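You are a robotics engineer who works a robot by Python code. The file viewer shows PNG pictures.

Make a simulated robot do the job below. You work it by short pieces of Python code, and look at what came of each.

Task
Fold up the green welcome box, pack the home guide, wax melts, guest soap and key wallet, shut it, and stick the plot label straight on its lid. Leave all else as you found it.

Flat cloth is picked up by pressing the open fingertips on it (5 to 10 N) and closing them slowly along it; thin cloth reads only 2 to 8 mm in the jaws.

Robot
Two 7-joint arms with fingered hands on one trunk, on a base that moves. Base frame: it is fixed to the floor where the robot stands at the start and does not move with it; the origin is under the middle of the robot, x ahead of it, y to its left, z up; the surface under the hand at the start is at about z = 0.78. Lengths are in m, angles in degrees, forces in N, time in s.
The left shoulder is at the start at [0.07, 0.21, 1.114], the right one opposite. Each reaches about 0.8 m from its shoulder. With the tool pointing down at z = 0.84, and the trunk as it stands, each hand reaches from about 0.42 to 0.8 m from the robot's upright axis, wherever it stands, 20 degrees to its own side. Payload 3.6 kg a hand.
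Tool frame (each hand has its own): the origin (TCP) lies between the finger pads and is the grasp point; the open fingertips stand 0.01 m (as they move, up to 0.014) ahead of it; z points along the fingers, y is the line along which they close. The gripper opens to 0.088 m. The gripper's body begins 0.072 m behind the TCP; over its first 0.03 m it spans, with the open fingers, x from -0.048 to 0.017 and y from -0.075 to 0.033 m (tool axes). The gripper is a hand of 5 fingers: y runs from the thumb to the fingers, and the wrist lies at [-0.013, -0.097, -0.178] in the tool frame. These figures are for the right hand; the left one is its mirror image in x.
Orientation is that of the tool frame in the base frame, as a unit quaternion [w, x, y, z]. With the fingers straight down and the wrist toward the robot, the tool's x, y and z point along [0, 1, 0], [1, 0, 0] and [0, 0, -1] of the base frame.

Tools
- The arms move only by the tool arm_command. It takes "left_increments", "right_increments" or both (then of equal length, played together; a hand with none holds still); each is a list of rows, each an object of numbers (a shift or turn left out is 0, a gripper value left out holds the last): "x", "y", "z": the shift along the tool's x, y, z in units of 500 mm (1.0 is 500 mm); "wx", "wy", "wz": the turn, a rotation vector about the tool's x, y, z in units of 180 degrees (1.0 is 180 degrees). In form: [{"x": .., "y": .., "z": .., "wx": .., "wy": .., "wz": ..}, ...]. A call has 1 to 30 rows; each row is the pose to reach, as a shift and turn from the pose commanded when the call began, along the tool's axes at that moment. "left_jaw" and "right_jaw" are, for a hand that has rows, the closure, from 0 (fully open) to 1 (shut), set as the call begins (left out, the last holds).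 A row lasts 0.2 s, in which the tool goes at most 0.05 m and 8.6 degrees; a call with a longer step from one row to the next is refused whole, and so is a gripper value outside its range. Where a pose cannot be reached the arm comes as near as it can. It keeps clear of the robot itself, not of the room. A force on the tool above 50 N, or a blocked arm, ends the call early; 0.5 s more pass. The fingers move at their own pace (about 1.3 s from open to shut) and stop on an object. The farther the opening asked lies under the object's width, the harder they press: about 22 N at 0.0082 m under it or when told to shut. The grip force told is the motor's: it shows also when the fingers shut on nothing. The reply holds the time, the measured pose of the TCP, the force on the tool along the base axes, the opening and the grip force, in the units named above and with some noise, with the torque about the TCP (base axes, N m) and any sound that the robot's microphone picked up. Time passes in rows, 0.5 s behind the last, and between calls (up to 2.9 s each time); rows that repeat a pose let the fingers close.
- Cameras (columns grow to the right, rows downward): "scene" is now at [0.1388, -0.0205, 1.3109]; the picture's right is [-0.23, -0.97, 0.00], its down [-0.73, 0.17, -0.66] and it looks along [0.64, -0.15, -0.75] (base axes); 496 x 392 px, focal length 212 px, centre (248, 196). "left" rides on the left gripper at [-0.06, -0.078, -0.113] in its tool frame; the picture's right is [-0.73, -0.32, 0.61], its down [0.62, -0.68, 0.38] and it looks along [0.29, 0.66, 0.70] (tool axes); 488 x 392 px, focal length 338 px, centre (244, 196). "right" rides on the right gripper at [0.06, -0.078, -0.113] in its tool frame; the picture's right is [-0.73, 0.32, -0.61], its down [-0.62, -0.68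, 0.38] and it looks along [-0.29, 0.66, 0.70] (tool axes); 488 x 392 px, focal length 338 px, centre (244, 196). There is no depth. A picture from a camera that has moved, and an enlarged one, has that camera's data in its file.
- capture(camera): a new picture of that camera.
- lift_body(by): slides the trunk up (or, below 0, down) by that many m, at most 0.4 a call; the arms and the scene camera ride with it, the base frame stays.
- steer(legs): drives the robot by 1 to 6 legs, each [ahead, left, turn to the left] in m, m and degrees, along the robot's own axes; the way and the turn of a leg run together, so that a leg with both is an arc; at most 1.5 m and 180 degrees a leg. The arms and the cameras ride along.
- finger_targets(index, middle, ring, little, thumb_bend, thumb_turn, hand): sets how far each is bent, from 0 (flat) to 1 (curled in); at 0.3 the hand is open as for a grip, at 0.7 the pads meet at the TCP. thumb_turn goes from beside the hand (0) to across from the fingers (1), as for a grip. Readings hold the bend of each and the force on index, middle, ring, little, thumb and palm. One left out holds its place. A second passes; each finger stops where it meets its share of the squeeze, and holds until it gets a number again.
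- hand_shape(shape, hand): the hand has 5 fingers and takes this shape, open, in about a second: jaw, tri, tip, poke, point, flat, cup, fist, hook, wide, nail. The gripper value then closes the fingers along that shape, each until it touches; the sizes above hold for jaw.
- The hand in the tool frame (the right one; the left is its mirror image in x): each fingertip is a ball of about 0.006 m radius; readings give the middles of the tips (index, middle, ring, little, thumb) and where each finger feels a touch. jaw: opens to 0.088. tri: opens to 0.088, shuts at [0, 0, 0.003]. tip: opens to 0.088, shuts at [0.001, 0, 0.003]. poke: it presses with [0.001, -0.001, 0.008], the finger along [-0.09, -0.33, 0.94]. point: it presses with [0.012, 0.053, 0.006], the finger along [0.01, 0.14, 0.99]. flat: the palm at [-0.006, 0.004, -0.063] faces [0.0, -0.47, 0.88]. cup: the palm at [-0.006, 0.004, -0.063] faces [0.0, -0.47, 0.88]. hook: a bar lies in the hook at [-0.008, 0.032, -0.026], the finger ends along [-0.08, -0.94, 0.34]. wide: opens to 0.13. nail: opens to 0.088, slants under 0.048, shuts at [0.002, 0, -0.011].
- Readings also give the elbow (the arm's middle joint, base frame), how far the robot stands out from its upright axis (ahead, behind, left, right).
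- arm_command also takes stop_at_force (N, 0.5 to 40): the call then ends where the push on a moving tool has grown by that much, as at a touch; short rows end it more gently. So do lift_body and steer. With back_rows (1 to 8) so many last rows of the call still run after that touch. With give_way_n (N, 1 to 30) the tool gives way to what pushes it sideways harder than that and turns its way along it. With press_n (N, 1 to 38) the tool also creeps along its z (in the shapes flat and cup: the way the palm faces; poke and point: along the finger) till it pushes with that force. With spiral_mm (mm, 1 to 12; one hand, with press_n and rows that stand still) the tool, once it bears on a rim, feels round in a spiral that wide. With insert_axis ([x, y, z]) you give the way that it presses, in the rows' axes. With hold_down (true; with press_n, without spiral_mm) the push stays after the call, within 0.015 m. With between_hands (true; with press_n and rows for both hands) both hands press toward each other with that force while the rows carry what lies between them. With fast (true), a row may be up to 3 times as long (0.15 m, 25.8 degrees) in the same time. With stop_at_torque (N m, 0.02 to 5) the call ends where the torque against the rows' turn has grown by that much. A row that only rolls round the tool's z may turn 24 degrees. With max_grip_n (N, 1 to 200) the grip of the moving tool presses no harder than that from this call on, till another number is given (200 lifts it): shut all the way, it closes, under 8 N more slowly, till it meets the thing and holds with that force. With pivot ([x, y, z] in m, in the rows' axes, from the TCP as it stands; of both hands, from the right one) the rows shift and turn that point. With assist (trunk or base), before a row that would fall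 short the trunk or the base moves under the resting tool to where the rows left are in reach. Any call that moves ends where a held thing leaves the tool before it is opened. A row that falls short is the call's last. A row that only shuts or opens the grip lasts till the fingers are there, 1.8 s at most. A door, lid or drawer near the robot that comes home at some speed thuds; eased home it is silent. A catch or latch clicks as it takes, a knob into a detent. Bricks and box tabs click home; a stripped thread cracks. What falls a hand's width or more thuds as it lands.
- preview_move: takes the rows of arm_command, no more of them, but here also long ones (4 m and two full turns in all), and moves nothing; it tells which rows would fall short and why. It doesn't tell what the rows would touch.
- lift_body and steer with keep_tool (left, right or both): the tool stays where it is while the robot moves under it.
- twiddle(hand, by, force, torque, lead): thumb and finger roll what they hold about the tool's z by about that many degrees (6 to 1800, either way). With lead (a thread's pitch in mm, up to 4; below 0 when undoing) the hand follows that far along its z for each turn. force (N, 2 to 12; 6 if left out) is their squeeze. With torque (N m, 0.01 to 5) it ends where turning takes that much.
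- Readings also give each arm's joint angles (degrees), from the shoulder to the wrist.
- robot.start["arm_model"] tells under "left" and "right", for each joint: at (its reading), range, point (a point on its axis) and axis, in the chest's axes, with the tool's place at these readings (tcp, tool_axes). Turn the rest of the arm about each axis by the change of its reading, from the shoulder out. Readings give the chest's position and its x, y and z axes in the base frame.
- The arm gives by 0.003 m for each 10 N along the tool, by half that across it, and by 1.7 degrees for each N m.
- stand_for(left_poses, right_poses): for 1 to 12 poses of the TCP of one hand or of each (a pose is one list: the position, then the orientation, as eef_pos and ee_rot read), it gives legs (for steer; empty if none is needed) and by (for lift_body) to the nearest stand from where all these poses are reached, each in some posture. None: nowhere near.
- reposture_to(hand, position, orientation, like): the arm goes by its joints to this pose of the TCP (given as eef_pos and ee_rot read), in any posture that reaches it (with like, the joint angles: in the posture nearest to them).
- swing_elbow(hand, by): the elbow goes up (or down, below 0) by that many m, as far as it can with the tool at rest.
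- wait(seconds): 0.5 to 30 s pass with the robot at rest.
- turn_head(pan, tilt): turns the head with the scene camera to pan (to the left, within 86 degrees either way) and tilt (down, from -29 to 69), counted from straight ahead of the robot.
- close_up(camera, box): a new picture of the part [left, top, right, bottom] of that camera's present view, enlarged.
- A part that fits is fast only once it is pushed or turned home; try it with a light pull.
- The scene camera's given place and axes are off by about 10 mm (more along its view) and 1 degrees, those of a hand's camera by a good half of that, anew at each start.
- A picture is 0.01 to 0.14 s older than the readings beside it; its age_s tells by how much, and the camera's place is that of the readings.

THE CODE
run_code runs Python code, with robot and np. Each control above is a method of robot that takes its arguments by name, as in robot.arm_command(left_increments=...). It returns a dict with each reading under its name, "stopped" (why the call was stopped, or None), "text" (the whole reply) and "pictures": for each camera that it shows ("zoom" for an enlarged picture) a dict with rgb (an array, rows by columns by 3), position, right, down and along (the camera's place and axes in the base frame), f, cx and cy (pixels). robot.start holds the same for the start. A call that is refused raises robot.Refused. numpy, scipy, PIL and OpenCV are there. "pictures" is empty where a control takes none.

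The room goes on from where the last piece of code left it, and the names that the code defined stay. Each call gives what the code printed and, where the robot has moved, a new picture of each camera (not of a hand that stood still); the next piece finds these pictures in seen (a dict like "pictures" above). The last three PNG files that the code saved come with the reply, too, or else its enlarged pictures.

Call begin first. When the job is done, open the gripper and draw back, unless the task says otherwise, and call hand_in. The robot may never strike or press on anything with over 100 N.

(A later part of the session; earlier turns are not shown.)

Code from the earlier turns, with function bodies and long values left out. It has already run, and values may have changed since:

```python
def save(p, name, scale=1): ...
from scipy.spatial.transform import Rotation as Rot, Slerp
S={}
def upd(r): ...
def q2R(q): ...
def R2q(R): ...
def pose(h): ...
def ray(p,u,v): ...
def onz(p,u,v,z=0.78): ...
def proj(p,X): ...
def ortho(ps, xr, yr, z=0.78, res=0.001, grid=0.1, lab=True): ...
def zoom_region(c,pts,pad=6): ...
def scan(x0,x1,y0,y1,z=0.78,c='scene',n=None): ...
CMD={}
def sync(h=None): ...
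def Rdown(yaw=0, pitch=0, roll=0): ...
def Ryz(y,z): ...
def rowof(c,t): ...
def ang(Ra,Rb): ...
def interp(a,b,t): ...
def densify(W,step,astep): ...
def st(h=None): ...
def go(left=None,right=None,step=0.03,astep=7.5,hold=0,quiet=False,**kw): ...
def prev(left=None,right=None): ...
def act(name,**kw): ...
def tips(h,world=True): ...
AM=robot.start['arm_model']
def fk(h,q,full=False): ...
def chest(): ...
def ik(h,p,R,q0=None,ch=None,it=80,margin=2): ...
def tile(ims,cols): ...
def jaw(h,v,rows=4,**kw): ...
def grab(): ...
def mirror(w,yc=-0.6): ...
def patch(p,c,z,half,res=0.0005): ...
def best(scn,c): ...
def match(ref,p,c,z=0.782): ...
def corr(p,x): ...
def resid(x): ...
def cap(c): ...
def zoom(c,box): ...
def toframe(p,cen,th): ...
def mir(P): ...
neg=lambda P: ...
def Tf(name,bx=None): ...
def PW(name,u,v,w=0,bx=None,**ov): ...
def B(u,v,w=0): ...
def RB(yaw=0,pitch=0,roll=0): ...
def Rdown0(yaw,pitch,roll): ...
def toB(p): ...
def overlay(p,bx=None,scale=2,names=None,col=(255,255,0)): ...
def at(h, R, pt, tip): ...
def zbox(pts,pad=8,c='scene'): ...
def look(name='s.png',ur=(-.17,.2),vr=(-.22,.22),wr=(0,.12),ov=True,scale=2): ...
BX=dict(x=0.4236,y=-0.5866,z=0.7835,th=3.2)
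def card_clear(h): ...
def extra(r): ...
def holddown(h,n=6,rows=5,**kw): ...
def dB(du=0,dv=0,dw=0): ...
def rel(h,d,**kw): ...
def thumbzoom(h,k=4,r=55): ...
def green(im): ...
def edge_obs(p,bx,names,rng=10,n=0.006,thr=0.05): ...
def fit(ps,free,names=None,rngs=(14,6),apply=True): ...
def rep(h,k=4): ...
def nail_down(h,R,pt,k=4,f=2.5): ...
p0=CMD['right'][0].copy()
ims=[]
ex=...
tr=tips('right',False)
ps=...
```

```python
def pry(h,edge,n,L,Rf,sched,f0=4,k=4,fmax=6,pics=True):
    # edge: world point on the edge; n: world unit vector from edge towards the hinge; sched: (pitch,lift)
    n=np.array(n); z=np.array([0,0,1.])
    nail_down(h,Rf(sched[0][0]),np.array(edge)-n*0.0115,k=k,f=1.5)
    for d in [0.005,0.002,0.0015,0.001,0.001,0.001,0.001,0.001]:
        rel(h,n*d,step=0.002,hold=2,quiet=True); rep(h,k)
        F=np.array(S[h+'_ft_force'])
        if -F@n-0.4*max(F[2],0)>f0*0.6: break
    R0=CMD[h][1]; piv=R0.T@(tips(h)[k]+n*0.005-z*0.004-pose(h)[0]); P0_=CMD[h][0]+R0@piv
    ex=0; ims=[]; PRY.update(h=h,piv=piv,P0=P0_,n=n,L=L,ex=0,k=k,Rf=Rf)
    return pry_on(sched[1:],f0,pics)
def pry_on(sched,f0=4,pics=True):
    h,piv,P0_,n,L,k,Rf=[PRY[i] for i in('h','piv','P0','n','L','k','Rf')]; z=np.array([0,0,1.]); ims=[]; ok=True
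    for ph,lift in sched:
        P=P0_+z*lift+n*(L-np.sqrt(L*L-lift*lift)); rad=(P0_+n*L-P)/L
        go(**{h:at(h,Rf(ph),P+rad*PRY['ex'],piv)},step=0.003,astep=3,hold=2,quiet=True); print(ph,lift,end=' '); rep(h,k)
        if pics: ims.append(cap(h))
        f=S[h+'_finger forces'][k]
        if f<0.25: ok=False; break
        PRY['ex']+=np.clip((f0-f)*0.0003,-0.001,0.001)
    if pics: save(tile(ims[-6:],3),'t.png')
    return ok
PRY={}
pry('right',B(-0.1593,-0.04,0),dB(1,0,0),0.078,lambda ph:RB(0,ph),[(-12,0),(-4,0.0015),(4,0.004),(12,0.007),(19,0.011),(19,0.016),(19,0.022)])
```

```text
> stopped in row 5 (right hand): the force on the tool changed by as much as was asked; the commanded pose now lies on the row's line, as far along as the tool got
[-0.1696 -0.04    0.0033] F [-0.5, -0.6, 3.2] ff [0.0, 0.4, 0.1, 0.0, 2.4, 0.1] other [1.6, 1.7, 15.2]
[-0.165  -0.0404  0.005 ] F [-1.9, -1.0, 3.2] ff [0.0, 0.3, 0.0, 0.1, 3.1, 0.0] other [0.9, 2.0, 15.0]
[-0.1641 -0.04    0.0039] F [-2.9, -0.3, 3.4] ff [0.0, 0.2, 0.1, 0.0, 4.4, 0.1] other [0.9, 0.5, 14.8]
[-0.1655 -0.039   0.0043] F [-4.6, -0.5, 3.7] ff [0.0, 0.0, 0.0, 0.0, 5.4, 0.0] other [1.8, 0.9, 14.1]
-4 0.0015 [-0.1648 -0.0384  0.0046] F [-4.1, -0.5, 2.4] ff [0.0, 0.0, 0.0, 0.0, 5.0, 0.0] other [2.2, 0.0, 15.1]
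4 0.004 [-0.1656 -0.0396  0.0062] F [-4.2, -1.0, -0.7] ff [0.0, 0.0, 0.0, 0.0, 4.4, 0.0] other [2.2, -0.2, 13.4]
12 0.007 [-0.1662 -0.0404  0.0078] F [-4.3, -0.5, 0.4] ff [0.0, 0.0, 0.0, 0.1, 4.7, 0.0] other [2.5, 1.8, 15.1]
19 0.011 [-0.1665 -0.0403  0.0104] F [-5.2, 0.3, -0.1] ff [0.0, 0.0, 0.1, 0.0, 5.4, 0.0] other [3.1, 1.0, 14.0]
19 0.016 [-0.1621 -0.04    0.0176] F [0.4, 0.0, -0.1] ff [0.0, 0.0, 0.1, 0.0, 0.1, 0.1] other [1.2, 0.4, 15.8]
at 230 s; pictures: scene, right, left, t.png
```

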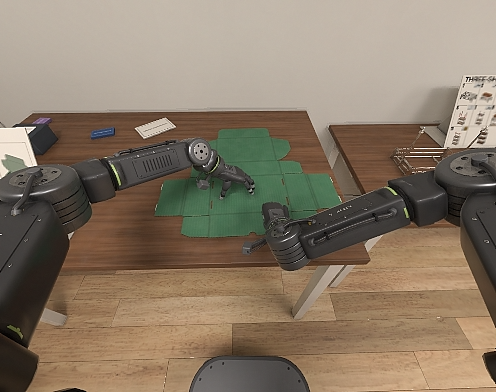

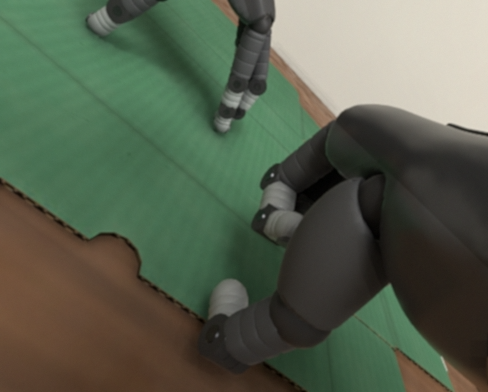

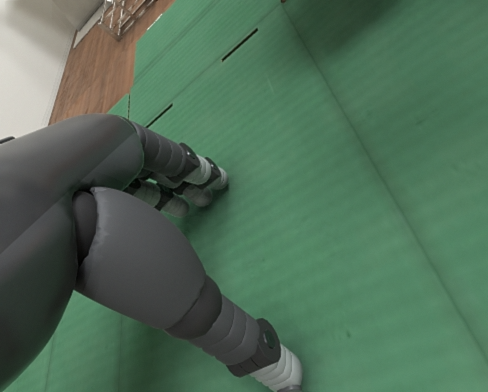

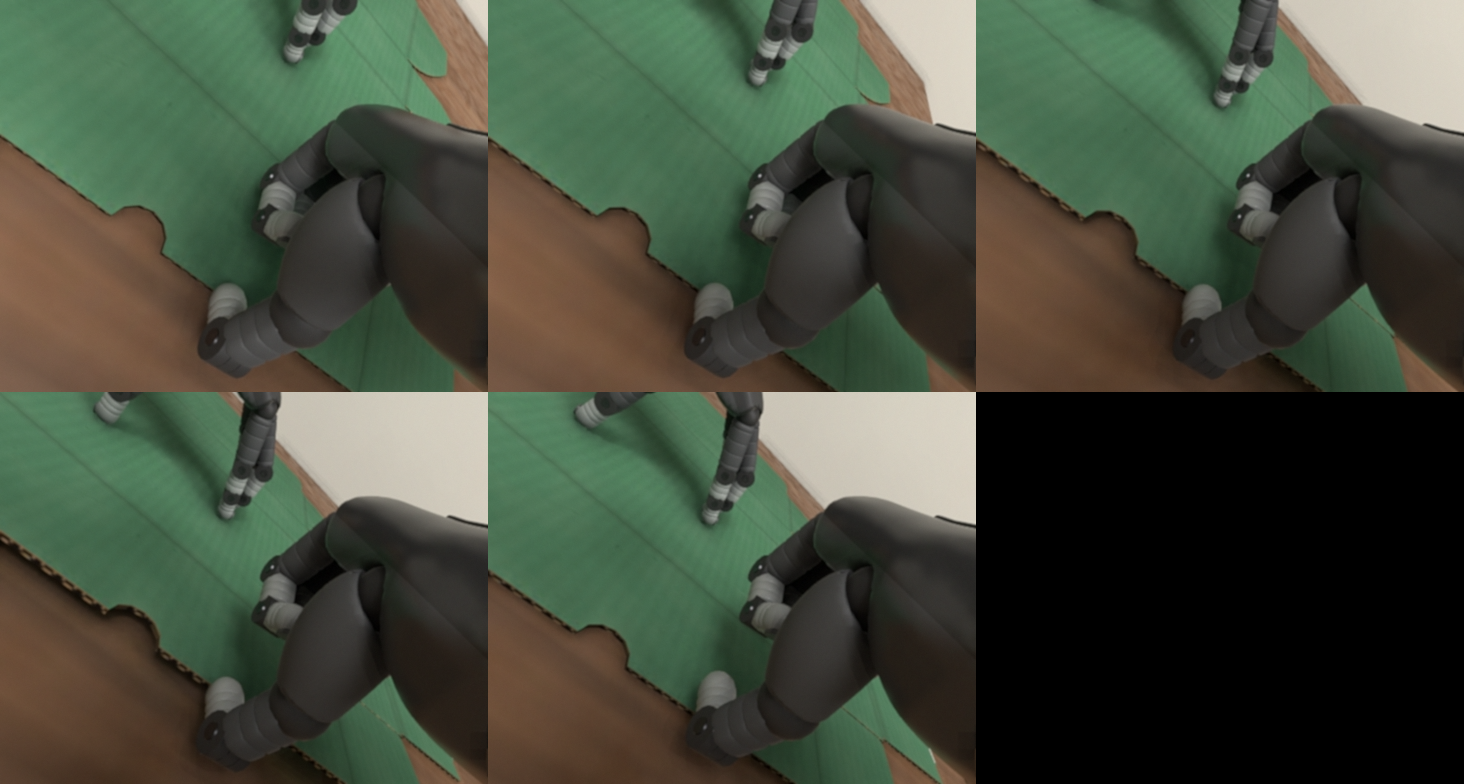

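```python
rel('right',(-0.015,0,0.03),quiet=True)
jaw('right',0.0,rows=6); act('finger_targets',index=0.95,hand='right')
print(tips('right',False),S['right_bend'])
def fitflat(free=('x','y','th'),names=None):
    ps=[zbox([B(u,v) for u in(-.17,.2) for v in vr],3) for vr in((-.3,0),(0,.3))]+[zbox([B(u,v) for u in(.15,.4) for v in (-.2,.2)],3)]
    return fit(ps,list(free),names)
fitflat(('x','y','th','F'))
pry('right',B(-0.1605,-0.045,0),dB(1,0,0),0.078,lambda ph:RB(0,ph),[(-12,0),(-4,0.0015),(4,0.004),(12,0.007),(19,0.011),(19,0.016),(19,0.022)])
```

```text
[[ 0.0044  0.002   0.0015]
 [-0.0071 -0.0032 -0.0402]
 [-0.0207 -0.0065 -0.0471]
 [-0.031  -0.0064 -0.0509]
 [ 0.0003 -0.0513  0.0007]] [0.72, 0.93, 0.95, 0.96, 0.34, 0.97]
fit 364 pts, med 0.24 {'x': 0.4294, 'y': -0.586, 'th': 4.7, 'F': -0.3}
  > stopped in row 6 (right hand): the force on the tool changed by as much as was asked; the commanded pose now lies on the row's line, as far along as the tool got
[-0.1737 -0.0466  0.0011] F [1.3, -0.5, 1.4] ff [0.0, 0.0, 0.1, 0.0, 1.8, 0.0] other [-0.1, 1.3, 15.6]
[-0.1697 -0.0464  0.0024] F [-1.0, 0.1, 0.7] ff [0.1, 0.1, 0.0, 0.0, 1.0, 0.0] other [0.3, 0.4, 16.2]
[-0.1669 -0.0456  0.0022] F [-1.5, 0.1, 0.7] ff [0.0, 0.0, 0.0, 0.0, 0.9, 0.0] other [1.0, 0.5, 17.3]
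[-0.1667 -0.0463  0.0029] F [-1.5, 0.5, 0.7] ff [0.0, 0.0, 0.0, 0.0, 1.4, 0.1] other [1.1, 0.0, 14.4]
[-0.1659 -0.0458  0.0028] F [-1.6, -0.3, 0.8] ff [0.0, 0.0, 0.0, 0.0, 1.8, 0.1] other [1.5, -0.7, 13.4]
[-0.166  -0.0454  0.003 ] F [-2.0, -0.3, 0.9] ff [0.0, 0.1, 0.0, 0.0, 1.8, 0.0] other [1.5, 0.1, 13.7]
[-0.165  -0.0468  0.0036] F [-1.8, 0.0, 0.0] ff [0.0, 0.0, 0.0, 0.0, 2.1, 0.0] other [0.8, 0.5, 13.5]
[-0.1643 -0.0453  0.0035] F [-2.7, 0.4, 0.3] ff [0.0, 0.1, 0.0, 0.1, 2.1, 0.0] other [1.1, 0.1, 15.4]
-4 0.0015 [-0.1648 -0.0471  0.0032] F [-0.5, 0.4, 0.3] ff [0.0, 0.1, 0.1, 0.0, 1.8, 0.1] other [1.8, 0.0, 14.3]
4 0.004 [-0.1601 -0.0465  0.0042] F [-0.7, -0.5, 2.0] ff [0.1, 0.0, 0.0, 0.1, 1.1, 0.0] other [1.9, 0.7, 15.1]
12 0.007 [-0.1605 -0.0437  0.006 ] F [-0.7, 0.6, 0.5] ff [0.0, 0.0, 0.0, 0.0, 0.1, 0.0] other [0.8, 1.4, 16.5]
at 262 s; pictures: scene, right, left, t.png
```

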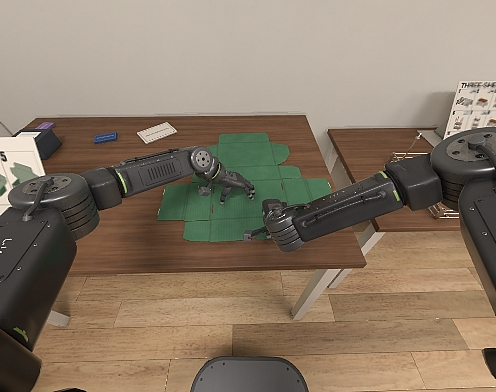

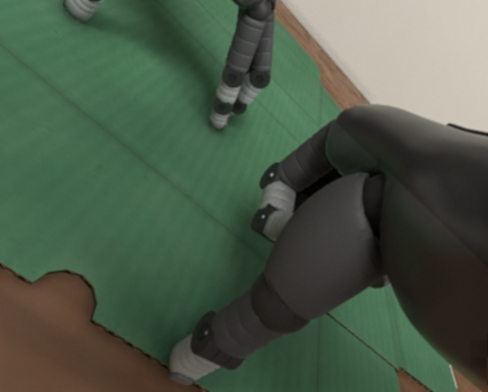

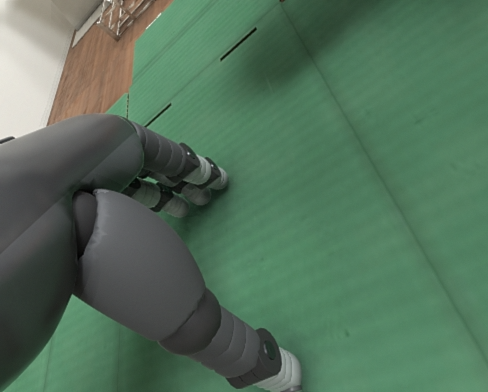

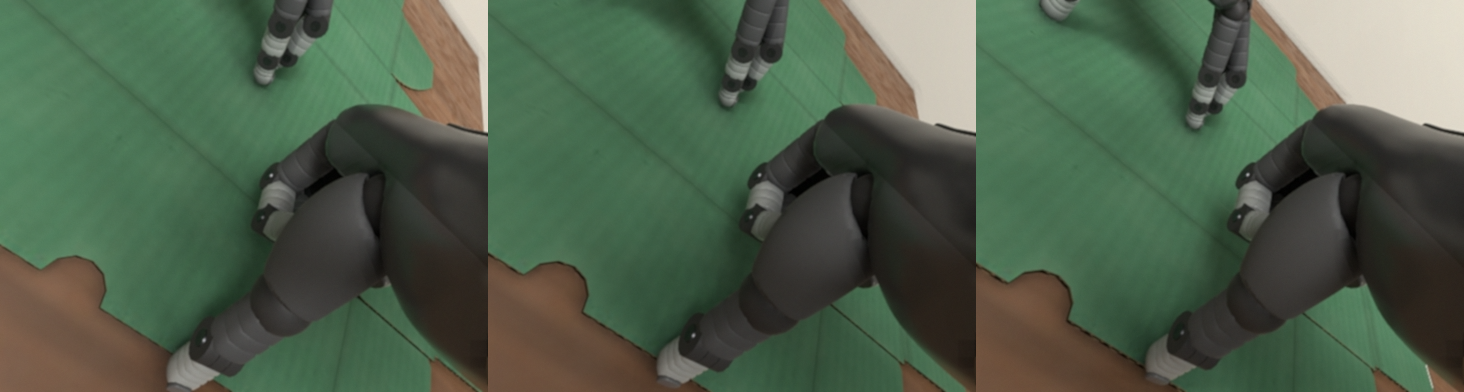

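```python
rel('right',(-0.01,0,0.04),quiet=True)
go(right=((0.27,-0.80,0.93),Rdown(25,5)),quiet=True)
rel('left',(0,0,0.03),quiet=True)
act('steer',legs=[[-0.11,0,0]]); print(S['robot x, y, heading'],S['chest position'])
go(left=((0.27,-0.40,0.93),Rdown(-50,5)),quiet=True)
act('turn_head',pan=0,tilt=42)
sc=scan(0.12,0.85,-0.98,-0.28)
save(ortho(sc,(0.1,0.9),(-1.1,-0.25),z=0.7805,res=0.0008,grid=0.05),'o.png')
fitflat(('x','y','th','F'));
```

```text
[-0.291, -0.6023, 0.2] [-0.2911, -0.6016, 1.1172]
fit 489 pts, med 0.25 {'x': 0.4292, 'y': -0.586, 'th': 4.7, 'F': -0.8}
at 270 s; pictures: scene, right, left, o.png
```

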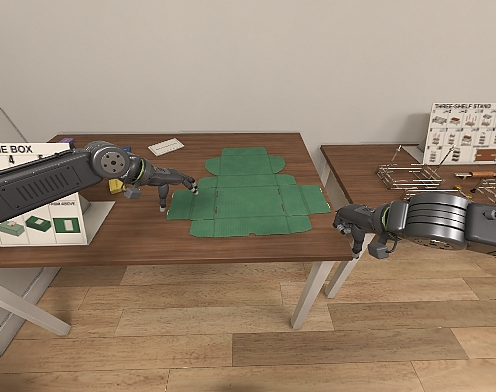

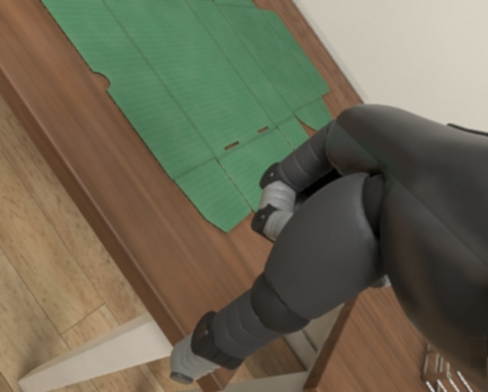

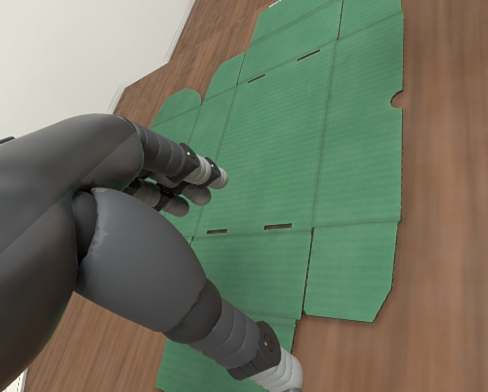

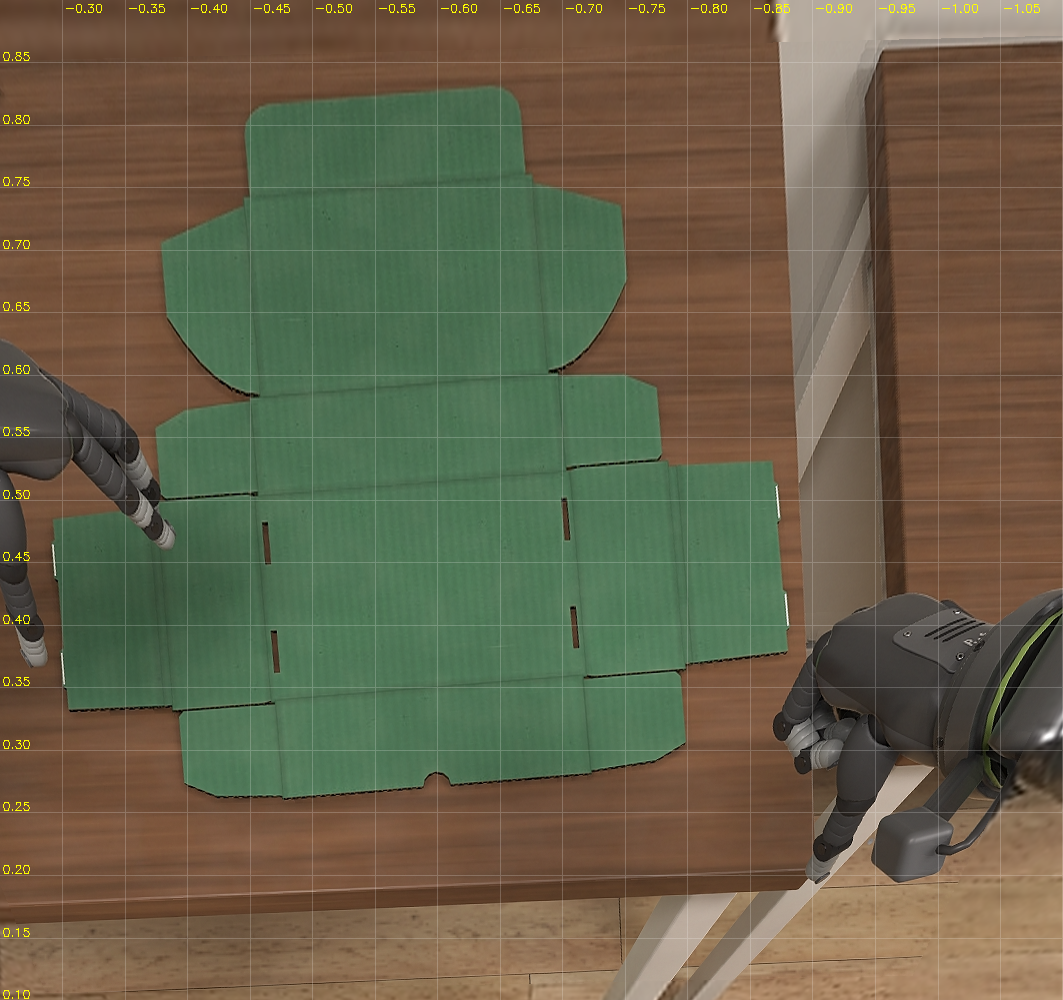

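```python
BX['F']=0
def put(h,R,pt,f=6,above=0.04,rows=5):
    go(**{h:[(np.array(pt)+[0,0,above],R),(np.array(pt)+[0,0,0.02],R)]},step=0.035,quiet=True)
    go(**{h:(np.array(pt)+[0,0,-0.004],R)},step=0.004,stop_at_force=2.5,quiet=True)
    holddown(h,f,rows=rows)
def drag(h,x,y,th,f=6,step=0.012):
    p,R=CMD[h]; dR=Rot.from_euler('z',th-BX['th'],degrees=True).as_matrix(); c=np.array([BX['x'],BX['y'],0])
    go(**{h:(dR@(p-c)+[x,y,0],dR@R)},step=step,astep=4,press_n=f,hold_down=True)
    BX.update(x=x,y=y,th=th)
put('left',RB(-80,1.2),B(-0.01,0.04,0),f=6,above=0.06)
drag('left',0.305,-0.586,2.6)
fitflat()
look(ur=(-.19,.39),vr=(-.3,.3),wr=(0,));
```

```text
> left hand out of reach, approached as far as the arm can: row 6 (row 6: the arm is stretched; short by 0.004 m and 0.0 degrees)
  !! far from command ['left']
left: p=[ 0.3982 -0.5209  0.8537] dcmd=[-17.8113  26.0423  50.2   ]mm/4.3deg F=[0.7, 0.5, 0.0] ff=[0.0, 0.0, 0.0, 0.1, 0.0, 0.0] gap=0.0863 q=[80.5, 3.1, -80.1, 13.2, 115.6, -66.7, -71.5]
right: p=[ 0.1585 -0.8015  0.9308] dcmd=[ 2.4 -0.8 -1.1]mm/0.4deg F=[0.4, 0.1, 0.8] ff=[0.0, 0.0, 0.0, 0.0, 0.0, 0.0] gap=0.0435 q=[116.9, 72.4, -123.9, 135.4, 57.1, -47.3, 51.7]
  > left hand out of reach, approached as far as the arm can: row 2 (row 2: the arm is stretched; short by 0.005 m and 0.0 degrees)
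  !! far from command ['left']
left: p=[ 0.3958 -0.5243  0.8506] dcmd=[-20.2113  22.6423  71.1   ]mm/3.9deg F=[0.3, 0.5, -0.3] ff=[0.0, 0.0, 0.0, 0.0, 0.0, 0.0] gap=0.0863 q=[79.9, 2.1, -78.0, 11.4, 113.8, -67.0, -73.0]
right: p=[ 0.1589 -0.8013  0.9288] dcmd=[ 2.8 -0.6 -3.1]mm/0.4deg F=[-0.5, 0.3, -0.8] ff=[0.0, 0.1, 0.0, 0.0, 0.1, 0.0] gap=0.0435 q=[116.6, 72.4, -124.0, 135.4, 56.7, -47.1, 51.9]
  > ['left hand out of reach, approached as far as the arm can: row 4 (row 4: the arm is stretched; short by 0.0 m and 0.0 degrees)']
left: p=[ 0.3949 -0.5236  0.8431] dcmd=[0. 0. 0.]mm/0.0deg F=[-0.6, -0.1, 1.5] ff=[0.0, 0.1, 0.0, 0.0, 0.0, 0.0] gap=0.0863 q=[79.2, 2.0, -77.7, 11.2, 113.6, -66.6, -73.4]
  > left hand out of reach, approached as far as the arm can: row 1 (row 1: joint 4 at its end (1 is at the shoulder); short by 0.007 m and 0.0 degrees)
left: p=[ 0.3929 -0.5249  0.8419] dcmd=[0. 0. 0.]mm/0.0deg F=[-0.2, 0.3, 0.2] ff=[0.0, 0.0, 0.0, 0.1, 0.0, 0.0] gap=0.0863 q=[80.0, -2.3, -75.3, 2.3, 113.1, -68.5, -78.1]
fit 57 pts, med 1.33 {'x': 0.298, 'y': -0.5845, 'th': 0.2}
at 275 s; pictures: scene, left, s.png
```

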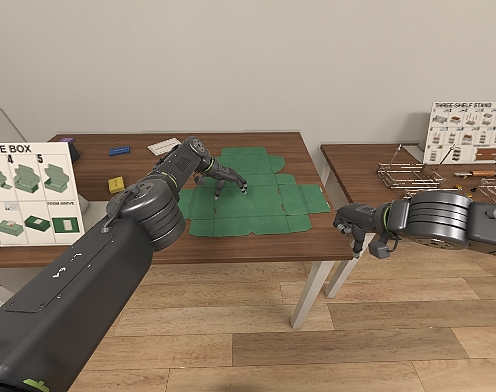

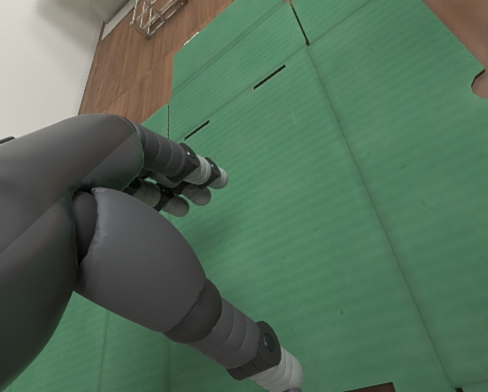

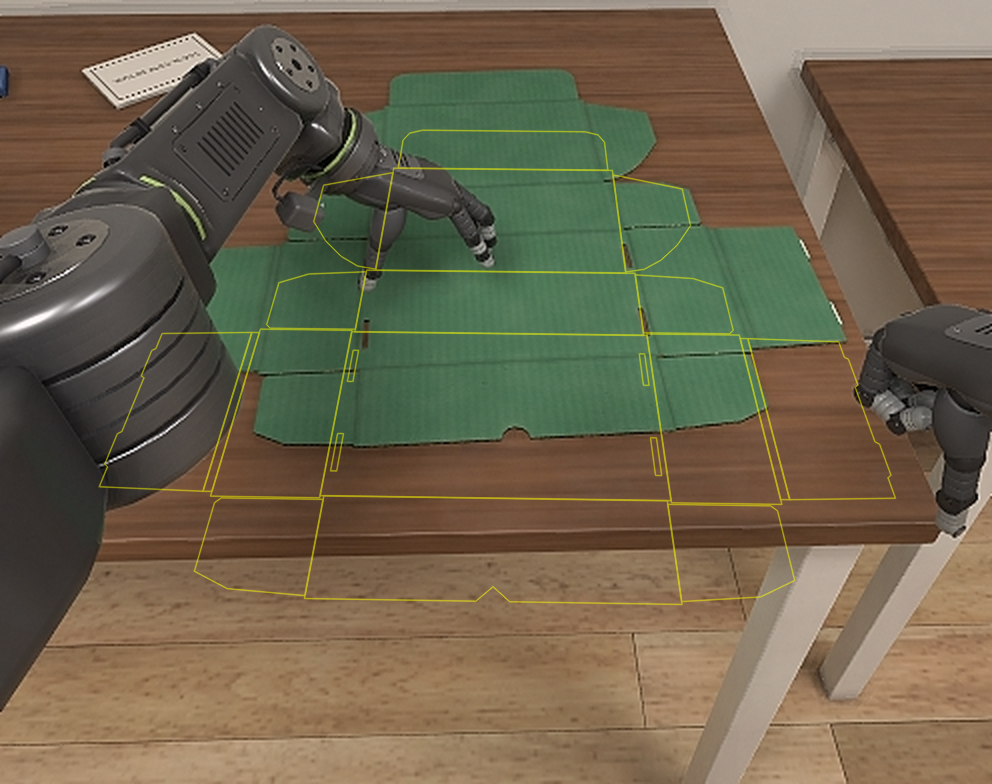

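```python
BX.update(x=0.4292,y=-0.586,th=4.7)
class Short(Exception): pass
_go=go
def go(*a,strict=True,**kw):
    r=_go(*a,**kw)
    if strict and (r['stopped']=='short' or (r['stopped'] and not('stop_at_force' in kw or 'stop_at_torque' in kw))): raise Short(r['stopped'])
    return r
act('steer',legs=[[0.0,0,0]]) if False else None
sync()
go(left=((0.33,-0.46,0.90),RB(-70,0)),step=0.015,strict=False)
act('steer',legs=[[0.09,0,0]]); print(S['robot x, y, heading'])
st()
```

```text
> left hand out of reach, approached as far as the arm can: row 1 (row 1: joint 4 at its end (1 is at the shoulder); short by 0.015 m and 1.0 degrees)
  !! far from command ['left']
left: p=[ 0.3928 -0.5235  0.8412] dcmd=[ 62.8 -63.5 -58.8]mm/6.5deg F=[-0.2, -0.1, 0.7] ff=[0.1, 0.1, 0.0, 0.1, 0.0, 0.1] gap=0.0863 q=[80.1, -2.8, -75.2, 1.1, 113.1, -68.8, -78.7]
right: p=[ 0.159  -0.8012  0.9289] dcmd=[0.  0.6 0.2]mm/0.0deg F=[-0.2, -0.7, 0.2] ff=[0.0, 0.1, 0.0, 0.0, 0.1, 0.0] gap=0.0435 q=[116.0, 72.6, -123.2, 135.4, 56.8, -47.3, 51.7]
left: p=[ 0.3928 -0.5235  0.8412] dcmd=[0. 0. 0.]mm/0.0deg F=[-0.2, -0.1, 0.7] ff=[0.1, 0.1, 0.0, 0.1, 0.0, 0.1] gap=0.0863 q=[80.1, -2.8, -75.2, 1.1, 113.1, -68.8, -78.7]
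[-0.2021, -0.5972, 0.5]
left: p=[ 0.4793 -0.522   0.8405] dcmd=[0. 0. 0.]mm/0.0deg F=[0.0, 0.6, -0.6] ff=[0.0, 0.0, 0.0, 0.0, 0.0, 0.0] gap=0.0863 q=[80.2, -3.2, -75.1, 0.2, 113.2, -69.0, -79.1]
right: p=[ 0.2463 -0.8004  0.9308] dcmd=[0. 0. 0.]mm/0.0deg F=[0.0, -0.4, 0.6] ff=[0.0, 0.1, 0.1, 0.1, 0.0, 0.0] gap=0.0435 q=[116.0, 72.6, -123.2, 135.4, 56.8, -47.4, 51.7]
at 278 s; pictures: scene, right, left
```

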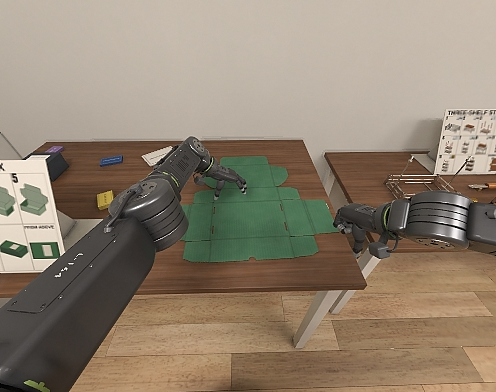

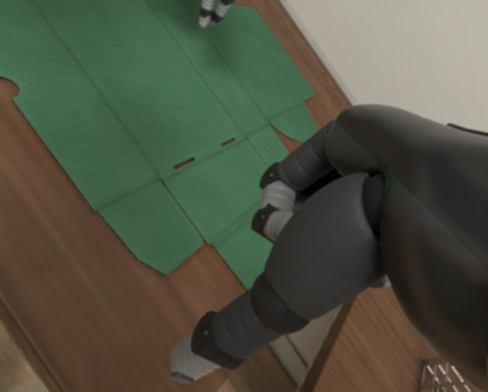

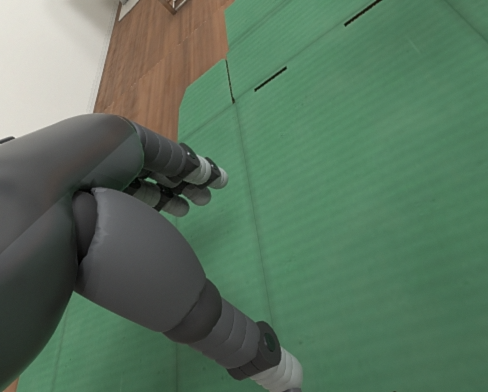

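```python
act('lift_body',by=0.08)
def repost(h,w,q0):
    q,e,pts=ik(h,*w,q0=q0); print(q,round(e,4),'elbow',pts[3])
    act('reposture_to',hand=h,position=list(map(float,w[0])),orientation=R2q(w[1]),like=list(map(float,q))); st(h)
repost('left',((0.38,-0.48,0.97),RB(-70,0)),[82,29,-98,70,109,-44,-37])
act('lift_body',by=-0.10)
print(S['chest position'])
fitflat();
```

```text
[ 89.5589  40.3574 -98.5405  83.8551 108.5577 -47.6436 -30.3789] 0.0 elbow [ 0.1208 -0.2114  1.1924]
left: p=[ 0.3802 -0.4803  0.9702] dcmd=[0. 0. 0.]mm/0.0deg F=[-0.1, 0.2, 0.5] ff=[0.1, 0.1, 0.0, 0.0, 0.0, 0.0] gap=0.0863 q=[86.7, 40.9, -94.2, 84.5, 105.1, -49.6, -29.0]
[-0.1983, -0.6015, 1.1008]
fit 423 pts, med 0.24 {'x': 0.4288, 'y': -0.5862, 'th': 4.7}
at 284 s; pictures: scene, right, left, 346_zoom.png, 348_zoom.png, 350_zoom.png
```

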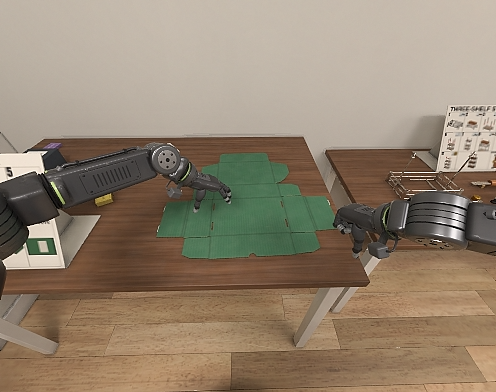

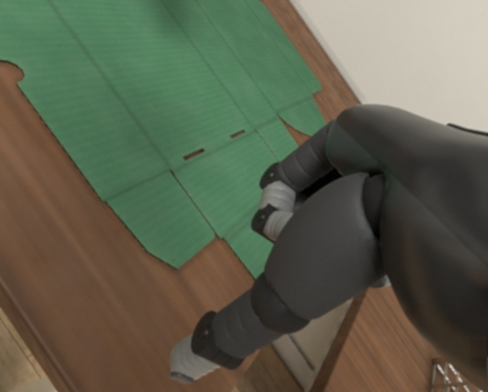

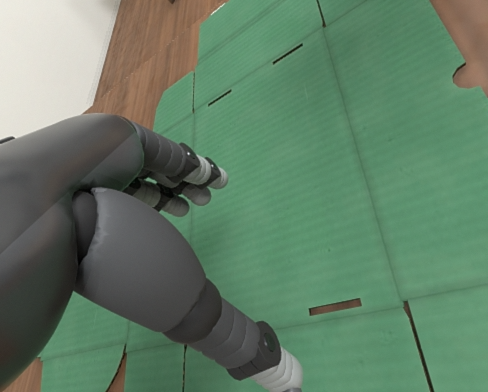

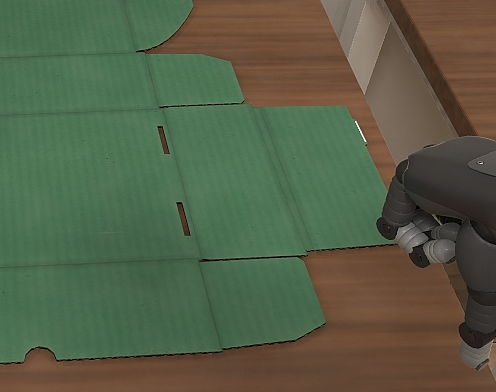

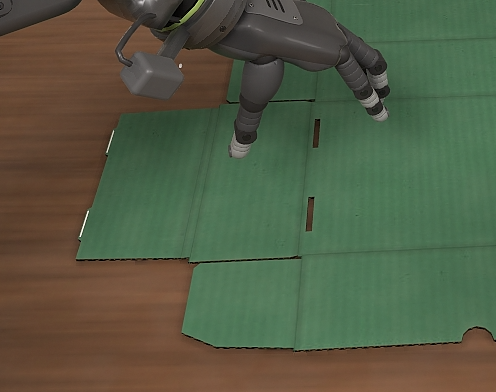

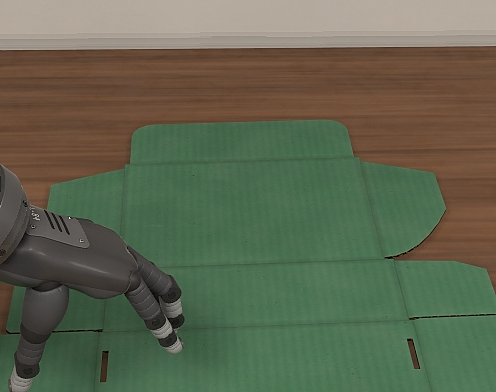

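```python
def wdist(h,w,ch=None):
    c,Cc=chest() if ch is None else ch
    wr=np.array([-0.013*(1 if h=='right' else -1),-0.097,-0.178])
    return np.linalg.norm(np.array(w[0])+w[1]@wr-(c+Cc@np.array(AM[h]['point'][1])))
for q4 in(12,30,45,144):
    q=list(S['left_joint angles']); q[3]=q4; pts=fk('left',q,True)[2]; print(q4,np.linalg.norm(pts[5]-pts[1]))
print(wdist('left',pose('left')), np.linalg.norm(np.subtract(*fk('left',S['left_joint angles'],True)[2][[5,1]])))
def go(left=None,right=None,strict=True,**kw):
    for h,w in(('left',left),('right',right)):
        if w is None: continue
        cur=CMD[h]
        for x in([w] if isinstance(w,tuple) else w):
            cur=(cur[0] if x[0] is None else x[0],cur[1] if x[1] is None else x[1])
            if wdist(h,cur)>WMAX: raise Short(f'{h} too far {wdist(h,cur):.3f}')
    r=_go(left=left,right=right,**kw)
    if strict and (r['stopped']=='short' or (r['stopped'] and not('stop_at_force' in kw or 'stop_at_torque' in kw))): raise Short(r['stopped'])
    return r
q=list(S['left_joint angles']); q[3]=36; pts=fk('left',q,True)[2]; WMAX=np.linalg.norm(pts[5]-pts[1]); print(WMAX)
put('left',RB(-80,1.2),B(-0.01,0.04,0),f=6,above=0.06)
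drag('left',0.305,-0.586,2.6)
fitflat()
look(ur=(-.19,.39),vr=(-.3,.3),wr=(0,));
```

```text
12 0.6007328913796175
30 0.5926307484159088
45 0.5747202728754673
144 0.24059829646816214
0.4873414259030677 0.48216877458488977
0.586669173123211
  > stopped in row 5 (left hand): the force on the tool changed by as much as was asked; the commanded pose now lies on the row's line, as far along as the tool got
  > []
left: p=[ 0.4129 -0.5468  0.7904] dcmd=[0. 0. 0.]mm/0.0deg F=[-0.3, 1.1, 5.8] ff=[0.1, 4.4, 0.1, 0.0, 1.0, 0.1] gap=0.0871 q=[75.9, 22.3, -89.7, 58.9, 110.9, -51.1, -51.2]
left: p=[ 0.292  -0.5455  0.792 ] dcmd=[0. 0. 0.]mm/0.0deg F=[1.9, -0.3, 6.5] ff=[0.0, 3.0, 0.0, 0.0, 3.4, 0.0] gap=0.078 q=[76.6, 39.8, -95.9, 98.2, 93.6, -41.3, -26.1]
fit 86 pts, med 2.41 {'x': 0.2936, 'y': -0.5854, 'th': -1.1}
at 297 s; pictures: scene, left, s.png
```

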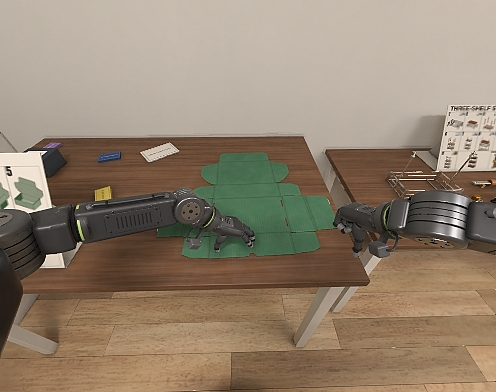

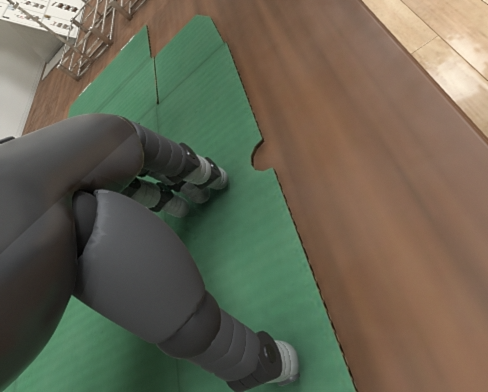

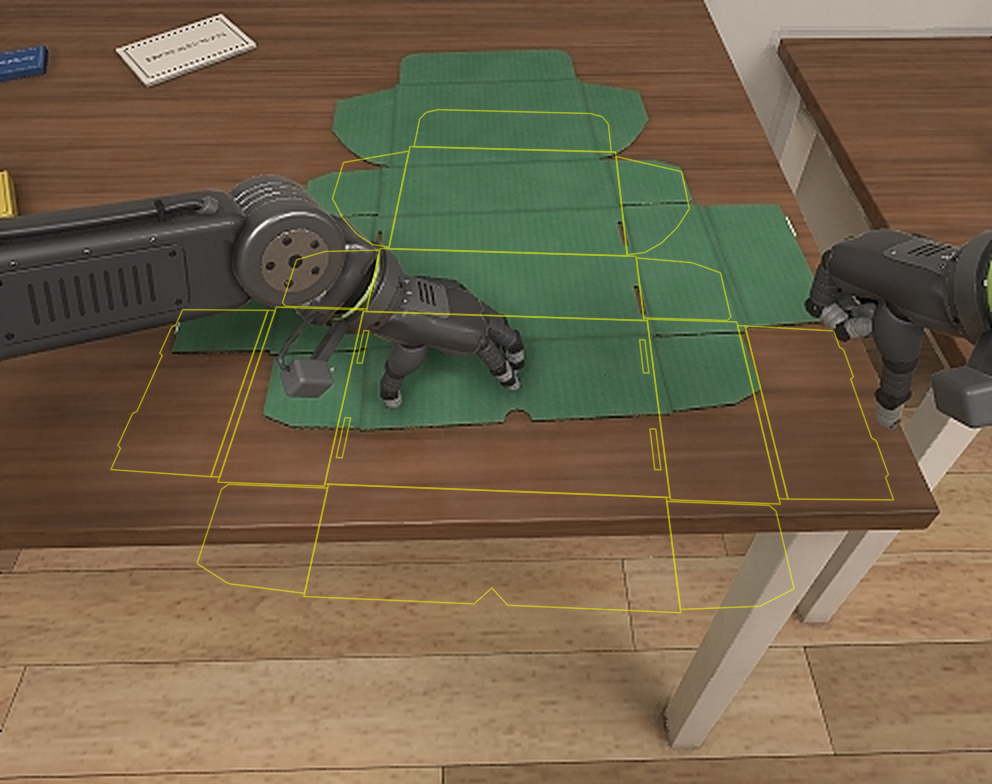

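```python
BX.update(x=0.4288,y=-0.5862,th=4.7)
rel('left',(0,0,0.07),quiet=True)
act('hand_shape',shape='point',hand='left'); act('hand_shape',shape='point',hand='right')
tl=tips('left',False)[0]; tr=tips('right',False)[0]; print(tl,tr)
RL=RB(-15,-5); RR=RB(15,-5)
go(left=at('left',RL,B(0.095,0.245,0.08),tl),right=at('right',RR,B(0.095,-0.245,0.08),tr),step=0.035)
fitflat()
go(left=at('left',RL,B(0.095,0.245,0.014),tl),right=at('right',RR,B(0.095,-0.245,0.014),tr),step=0.03,quiet=True)
for h,R,t,v in(('left',RL,tl,0.245),('right',RR,tr,-0.245)):
    go(**{h:at(h,R,B(0.095,v,-0.004),t)},step=0.003,stop_at_force=1.8,quiet=True); rep(h,0)
look(ur=(-.19,.39),vr=(-.3,.3),wr=(0,));
```

```text
[-0.0113  0.0484  0.0024] [ 0.0116  0.0561 -0.0023]
left: p=[ 0.4581 -0.316   0.8671] dcmd=[-0.0931 -1.4619 -3.0092]mm/0.5deg F=[-0.3, -0.1, 0.9] ff=[0.0, 0.1, 0.0, 0.0, 0.1, 0.1] gap=0.0 q=[88.6, 44.8, -96.4, 70.7, 81.1, -52.3, 19.1]
right: p=[ 0.4955 -0.8499  0.8656] dcmd=[ 0.8384  2.5197 -0.4982]mm/0.2deg F=[-0.3, 0.8, 1.5] ff=[0.0, 0.0, 0.0, 0.0, 0.1, 0.0] gap=0.0 q=[94.9, 34.5, -111.3, 56.2, 103.8, -44.6, 0.1]
fit 489 pts, med 0.3 {'x': 0.4288, 'y': -0.5861, 'th': 4.7}
  > stopped in row 6 (left hand): the force on the tool changed by as much as was asked; the commanded pose now lies on the row's line, as far along as the tool got
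[0.0998 0.2434 0.0033] F [-0.3, 0.4, 0.0] ff [0.1, 0.0, 0.0, 0.0, 0.1, 0.1] other [0.3, -0.2, 0.5]
  > stopped in row 7 (right hand): the force on the tool changed by as much as was asked; the commanded pose now lies on the row's line, as far along as the tool got
[ 0.0952 -0.2451  0.0017] F [-0.1, 0.3, 0.5] ff [0.6, 0.0, 0.0, 0.1, 0.0, 0.0] other [-0.5, -0.2, 0.9]
at 312 s; pictures: scene, right, left, s.png
```

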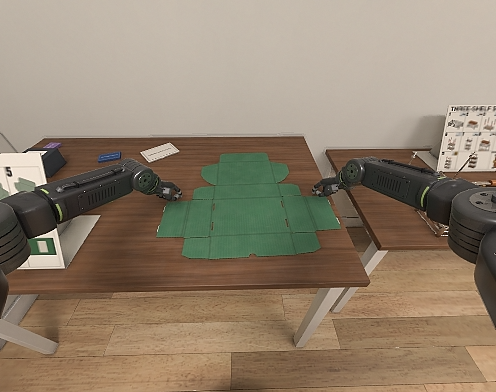

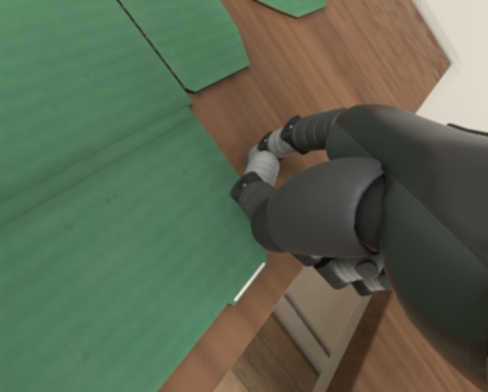

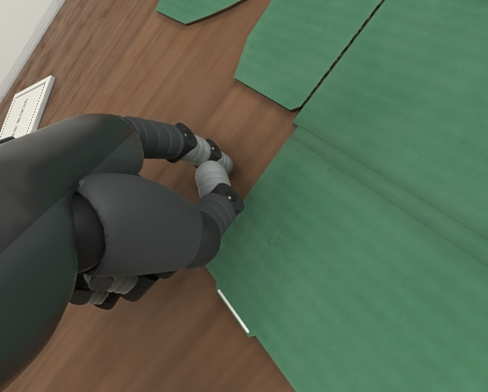

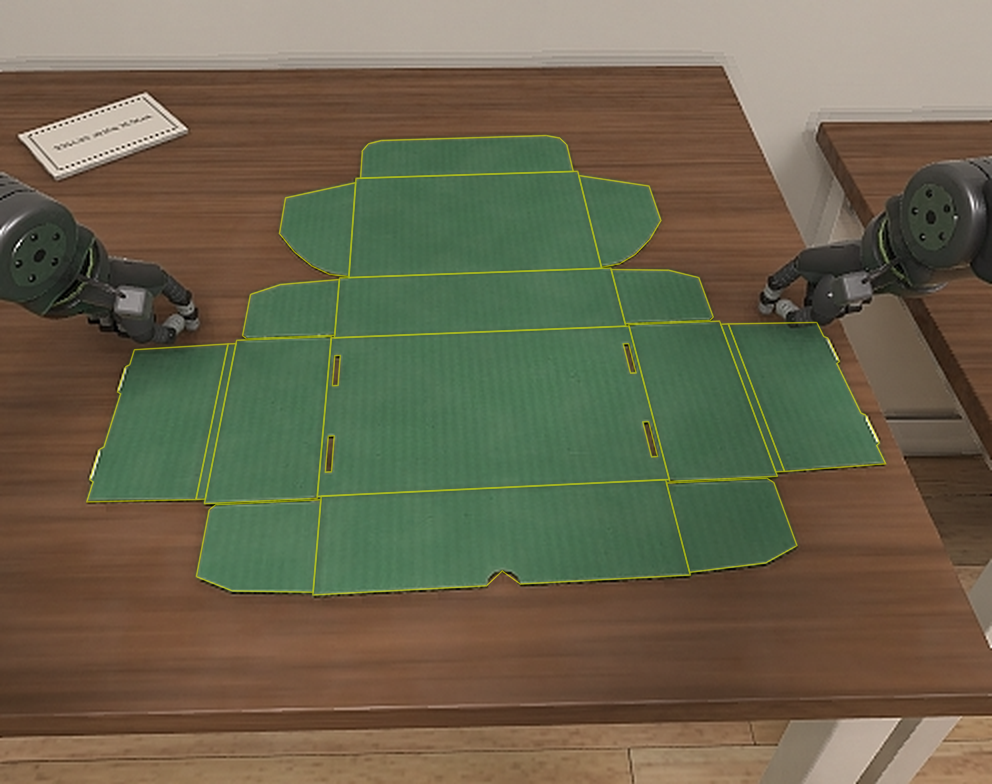

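```python
tl=tips('left',False)[0]; tr=tips('right',False)[0]
tg=dict(BX,x=0.305,y=-0.586,th=2.6)
go(left=at('left',RL,PW('base',0.0835,0.245,0.002,bx=tg),tl),right=at('right',RR,PW('base',0.0835,-0.245,0.002,bx=tg),tr),step=0.008,press_n=1.5)
rep('left',0);rep('right',0)
BX.update(tg); fitflat()
look(ur=(-.19,.39),vr=(-.3,.3),wr=(0,));
```

```text
left: p=[ 0.3281 -0.3171  0.7891] dcmd=[0. 0. 0.]mm/0.0deg F=[1.0, -0.2, 3.2] ff=[3.2, 0.0, 0.0, 0.0, 0.1, 0.1] gap=0.0808 q=[78.9, 64.0, -99.1, 104.8, 56.8, -47.1, 44.1]
right: p=[ 0.3509 -0.8567  0.7882] dcmd=[0. 0. 0.]mm/0.0deg F=[1.4, -0.7, 2.7] ff=[2.4, 0.1, 0.1, 0.0, 0.0, 0.0] gap=0.0001 q=[96.3, 56.2, -121.9, 99.2, 67.6, -35.1, 37.6]
[-0.0311  0.2523  0.0015] F [1.0, -0.2, 3.2] ff [3.2, 0.0, 0.0, 0.0, 0.1, 0.1] other [1.4, -0.7, 2.7]
[-0.0518 -0.2387 -0.0006] F [1.4, -0.7, 2.7] ff [2.4, 0.1, 0.1, 0.0, 0.0, 0.0] other [1.0, -0.2, 3.2]
fit 453 pts, med 0.26 {'x': 0.3061, 'y': -0.5857, 'th': 2.3}
at 316 s; pictures: scene, right, left, s.png
```

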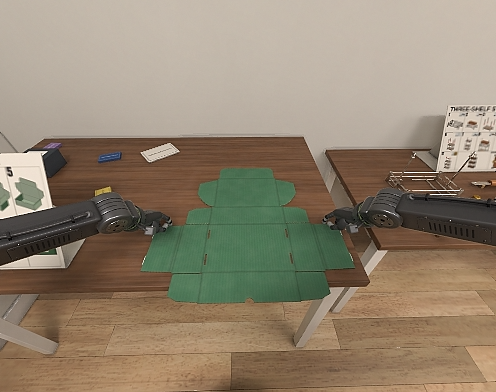

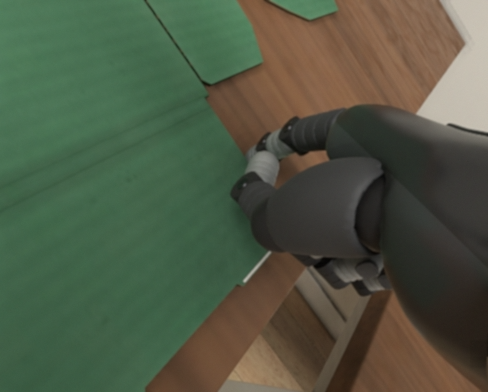

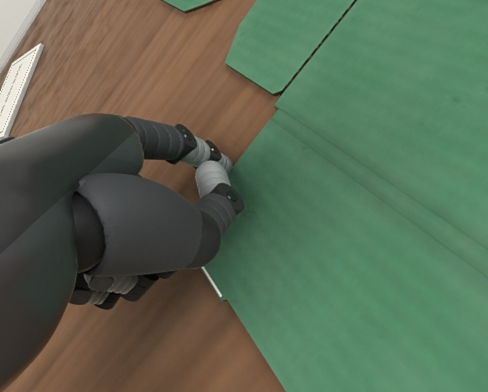

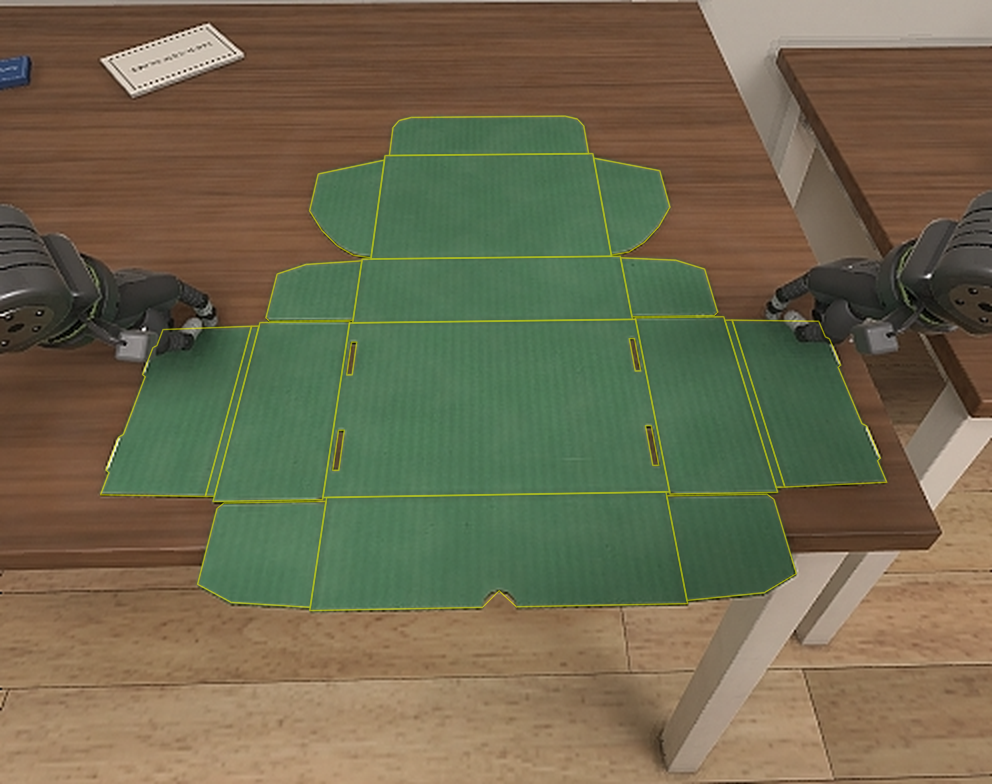

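```python
go(left=(CMD['left'][0]+[0.005,0,0.09],None),right=(CMD['right'][0]+[0.005,0,0.09],None),quiet=True)
act('steer',legs=[[-0.09,0,0]]); print(S['robot x, y, heading'])
act('hand_shape',shape='jaw',hand='left')
act('hand_shape',shape='nail',hand='right'); jaw('right',0.5,rows=3); act('finger_targets',index=0.95,hand='right'); act('wait',seconds=0.5)
tr=tips('right',False); print(tr)
put('left',RB(-80,1.2),B(-0.01,0.045,0),f=10,above=0.07)
RR=RB(0,18)
go(right=[at('right',RR,B(-0.19,-0.06,0.06),tr[4]),at('right',RR,B(-0.185,-0.06,-0.013),tr[4])],step=0.03)
go(right=[at('right',RR,B(-0.150,-0.06,-0.013),tr[4])],step=0.008); rep('right')
```

```text
[-0.2906, -0.6017, 0.3]
[[ 0.0041 -0.0065 -0.0345]
 [-0.0068 -0.0036 -0.0397]
 [-0.021  -0.0062 -0.0457]
 [-0.031  -0.007  -0.0507]
 [ 0.001  -0.0285 -0.0118]]
  > stopped in row 5 (left hand): the force on the tool changed by as much as was asked; the commanded pose now lies on the row's line, as far along as the tool got
  > []
left: p=[ 0.2962 -0.5414  0.7906] dcmd=[0. 0. 0.]mm/0.0deg F=[-0.7, 1.6, 10.1] ff=[0.0, 7.8, 0.0, 0.0, 2.7, 0.0] gap=0.0801 q=[71.9, 27.3, -84.8, 68.4, 104.0, -51.7, -48.5]
right: p=[ 0.1539 -0.6511  0.768 ] dcmd=[-0.447   1.6812 -0.0845]mm/0.4deg F=[0.3, -0.4, -0.2] ff=[0.1, 0.1, 0.0, 0.0, 0.0, 0.1] gap=0.0203 q=[100.5, 6.2, -146.4, 123.5, 18.3, -81.0, 147.3]
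right: p=[ 0.1897 -0.6507  0.768 ] dcmd=[ 0.3803  0.6995 -0.0845]mm/0.4deg F=[-1.5, -0.3, -0.6] ff=[0.1, 0.0, 0.0, 0.0, 2.4, 0.0] gap=0.0203 q=[97.0, 13.5, -140.3, 117.8, 16.4, -76.6, 136.4]
[-0.1493 -0.0593 -0.0144] F [-1.5, -0.3, -0.6] ff [0.1, 0.0, 0.0, 0.0, 2.4, 0.0] other [-0.1, 0.8, 8.0]
at 336 s; pictures: scene, right, left
```

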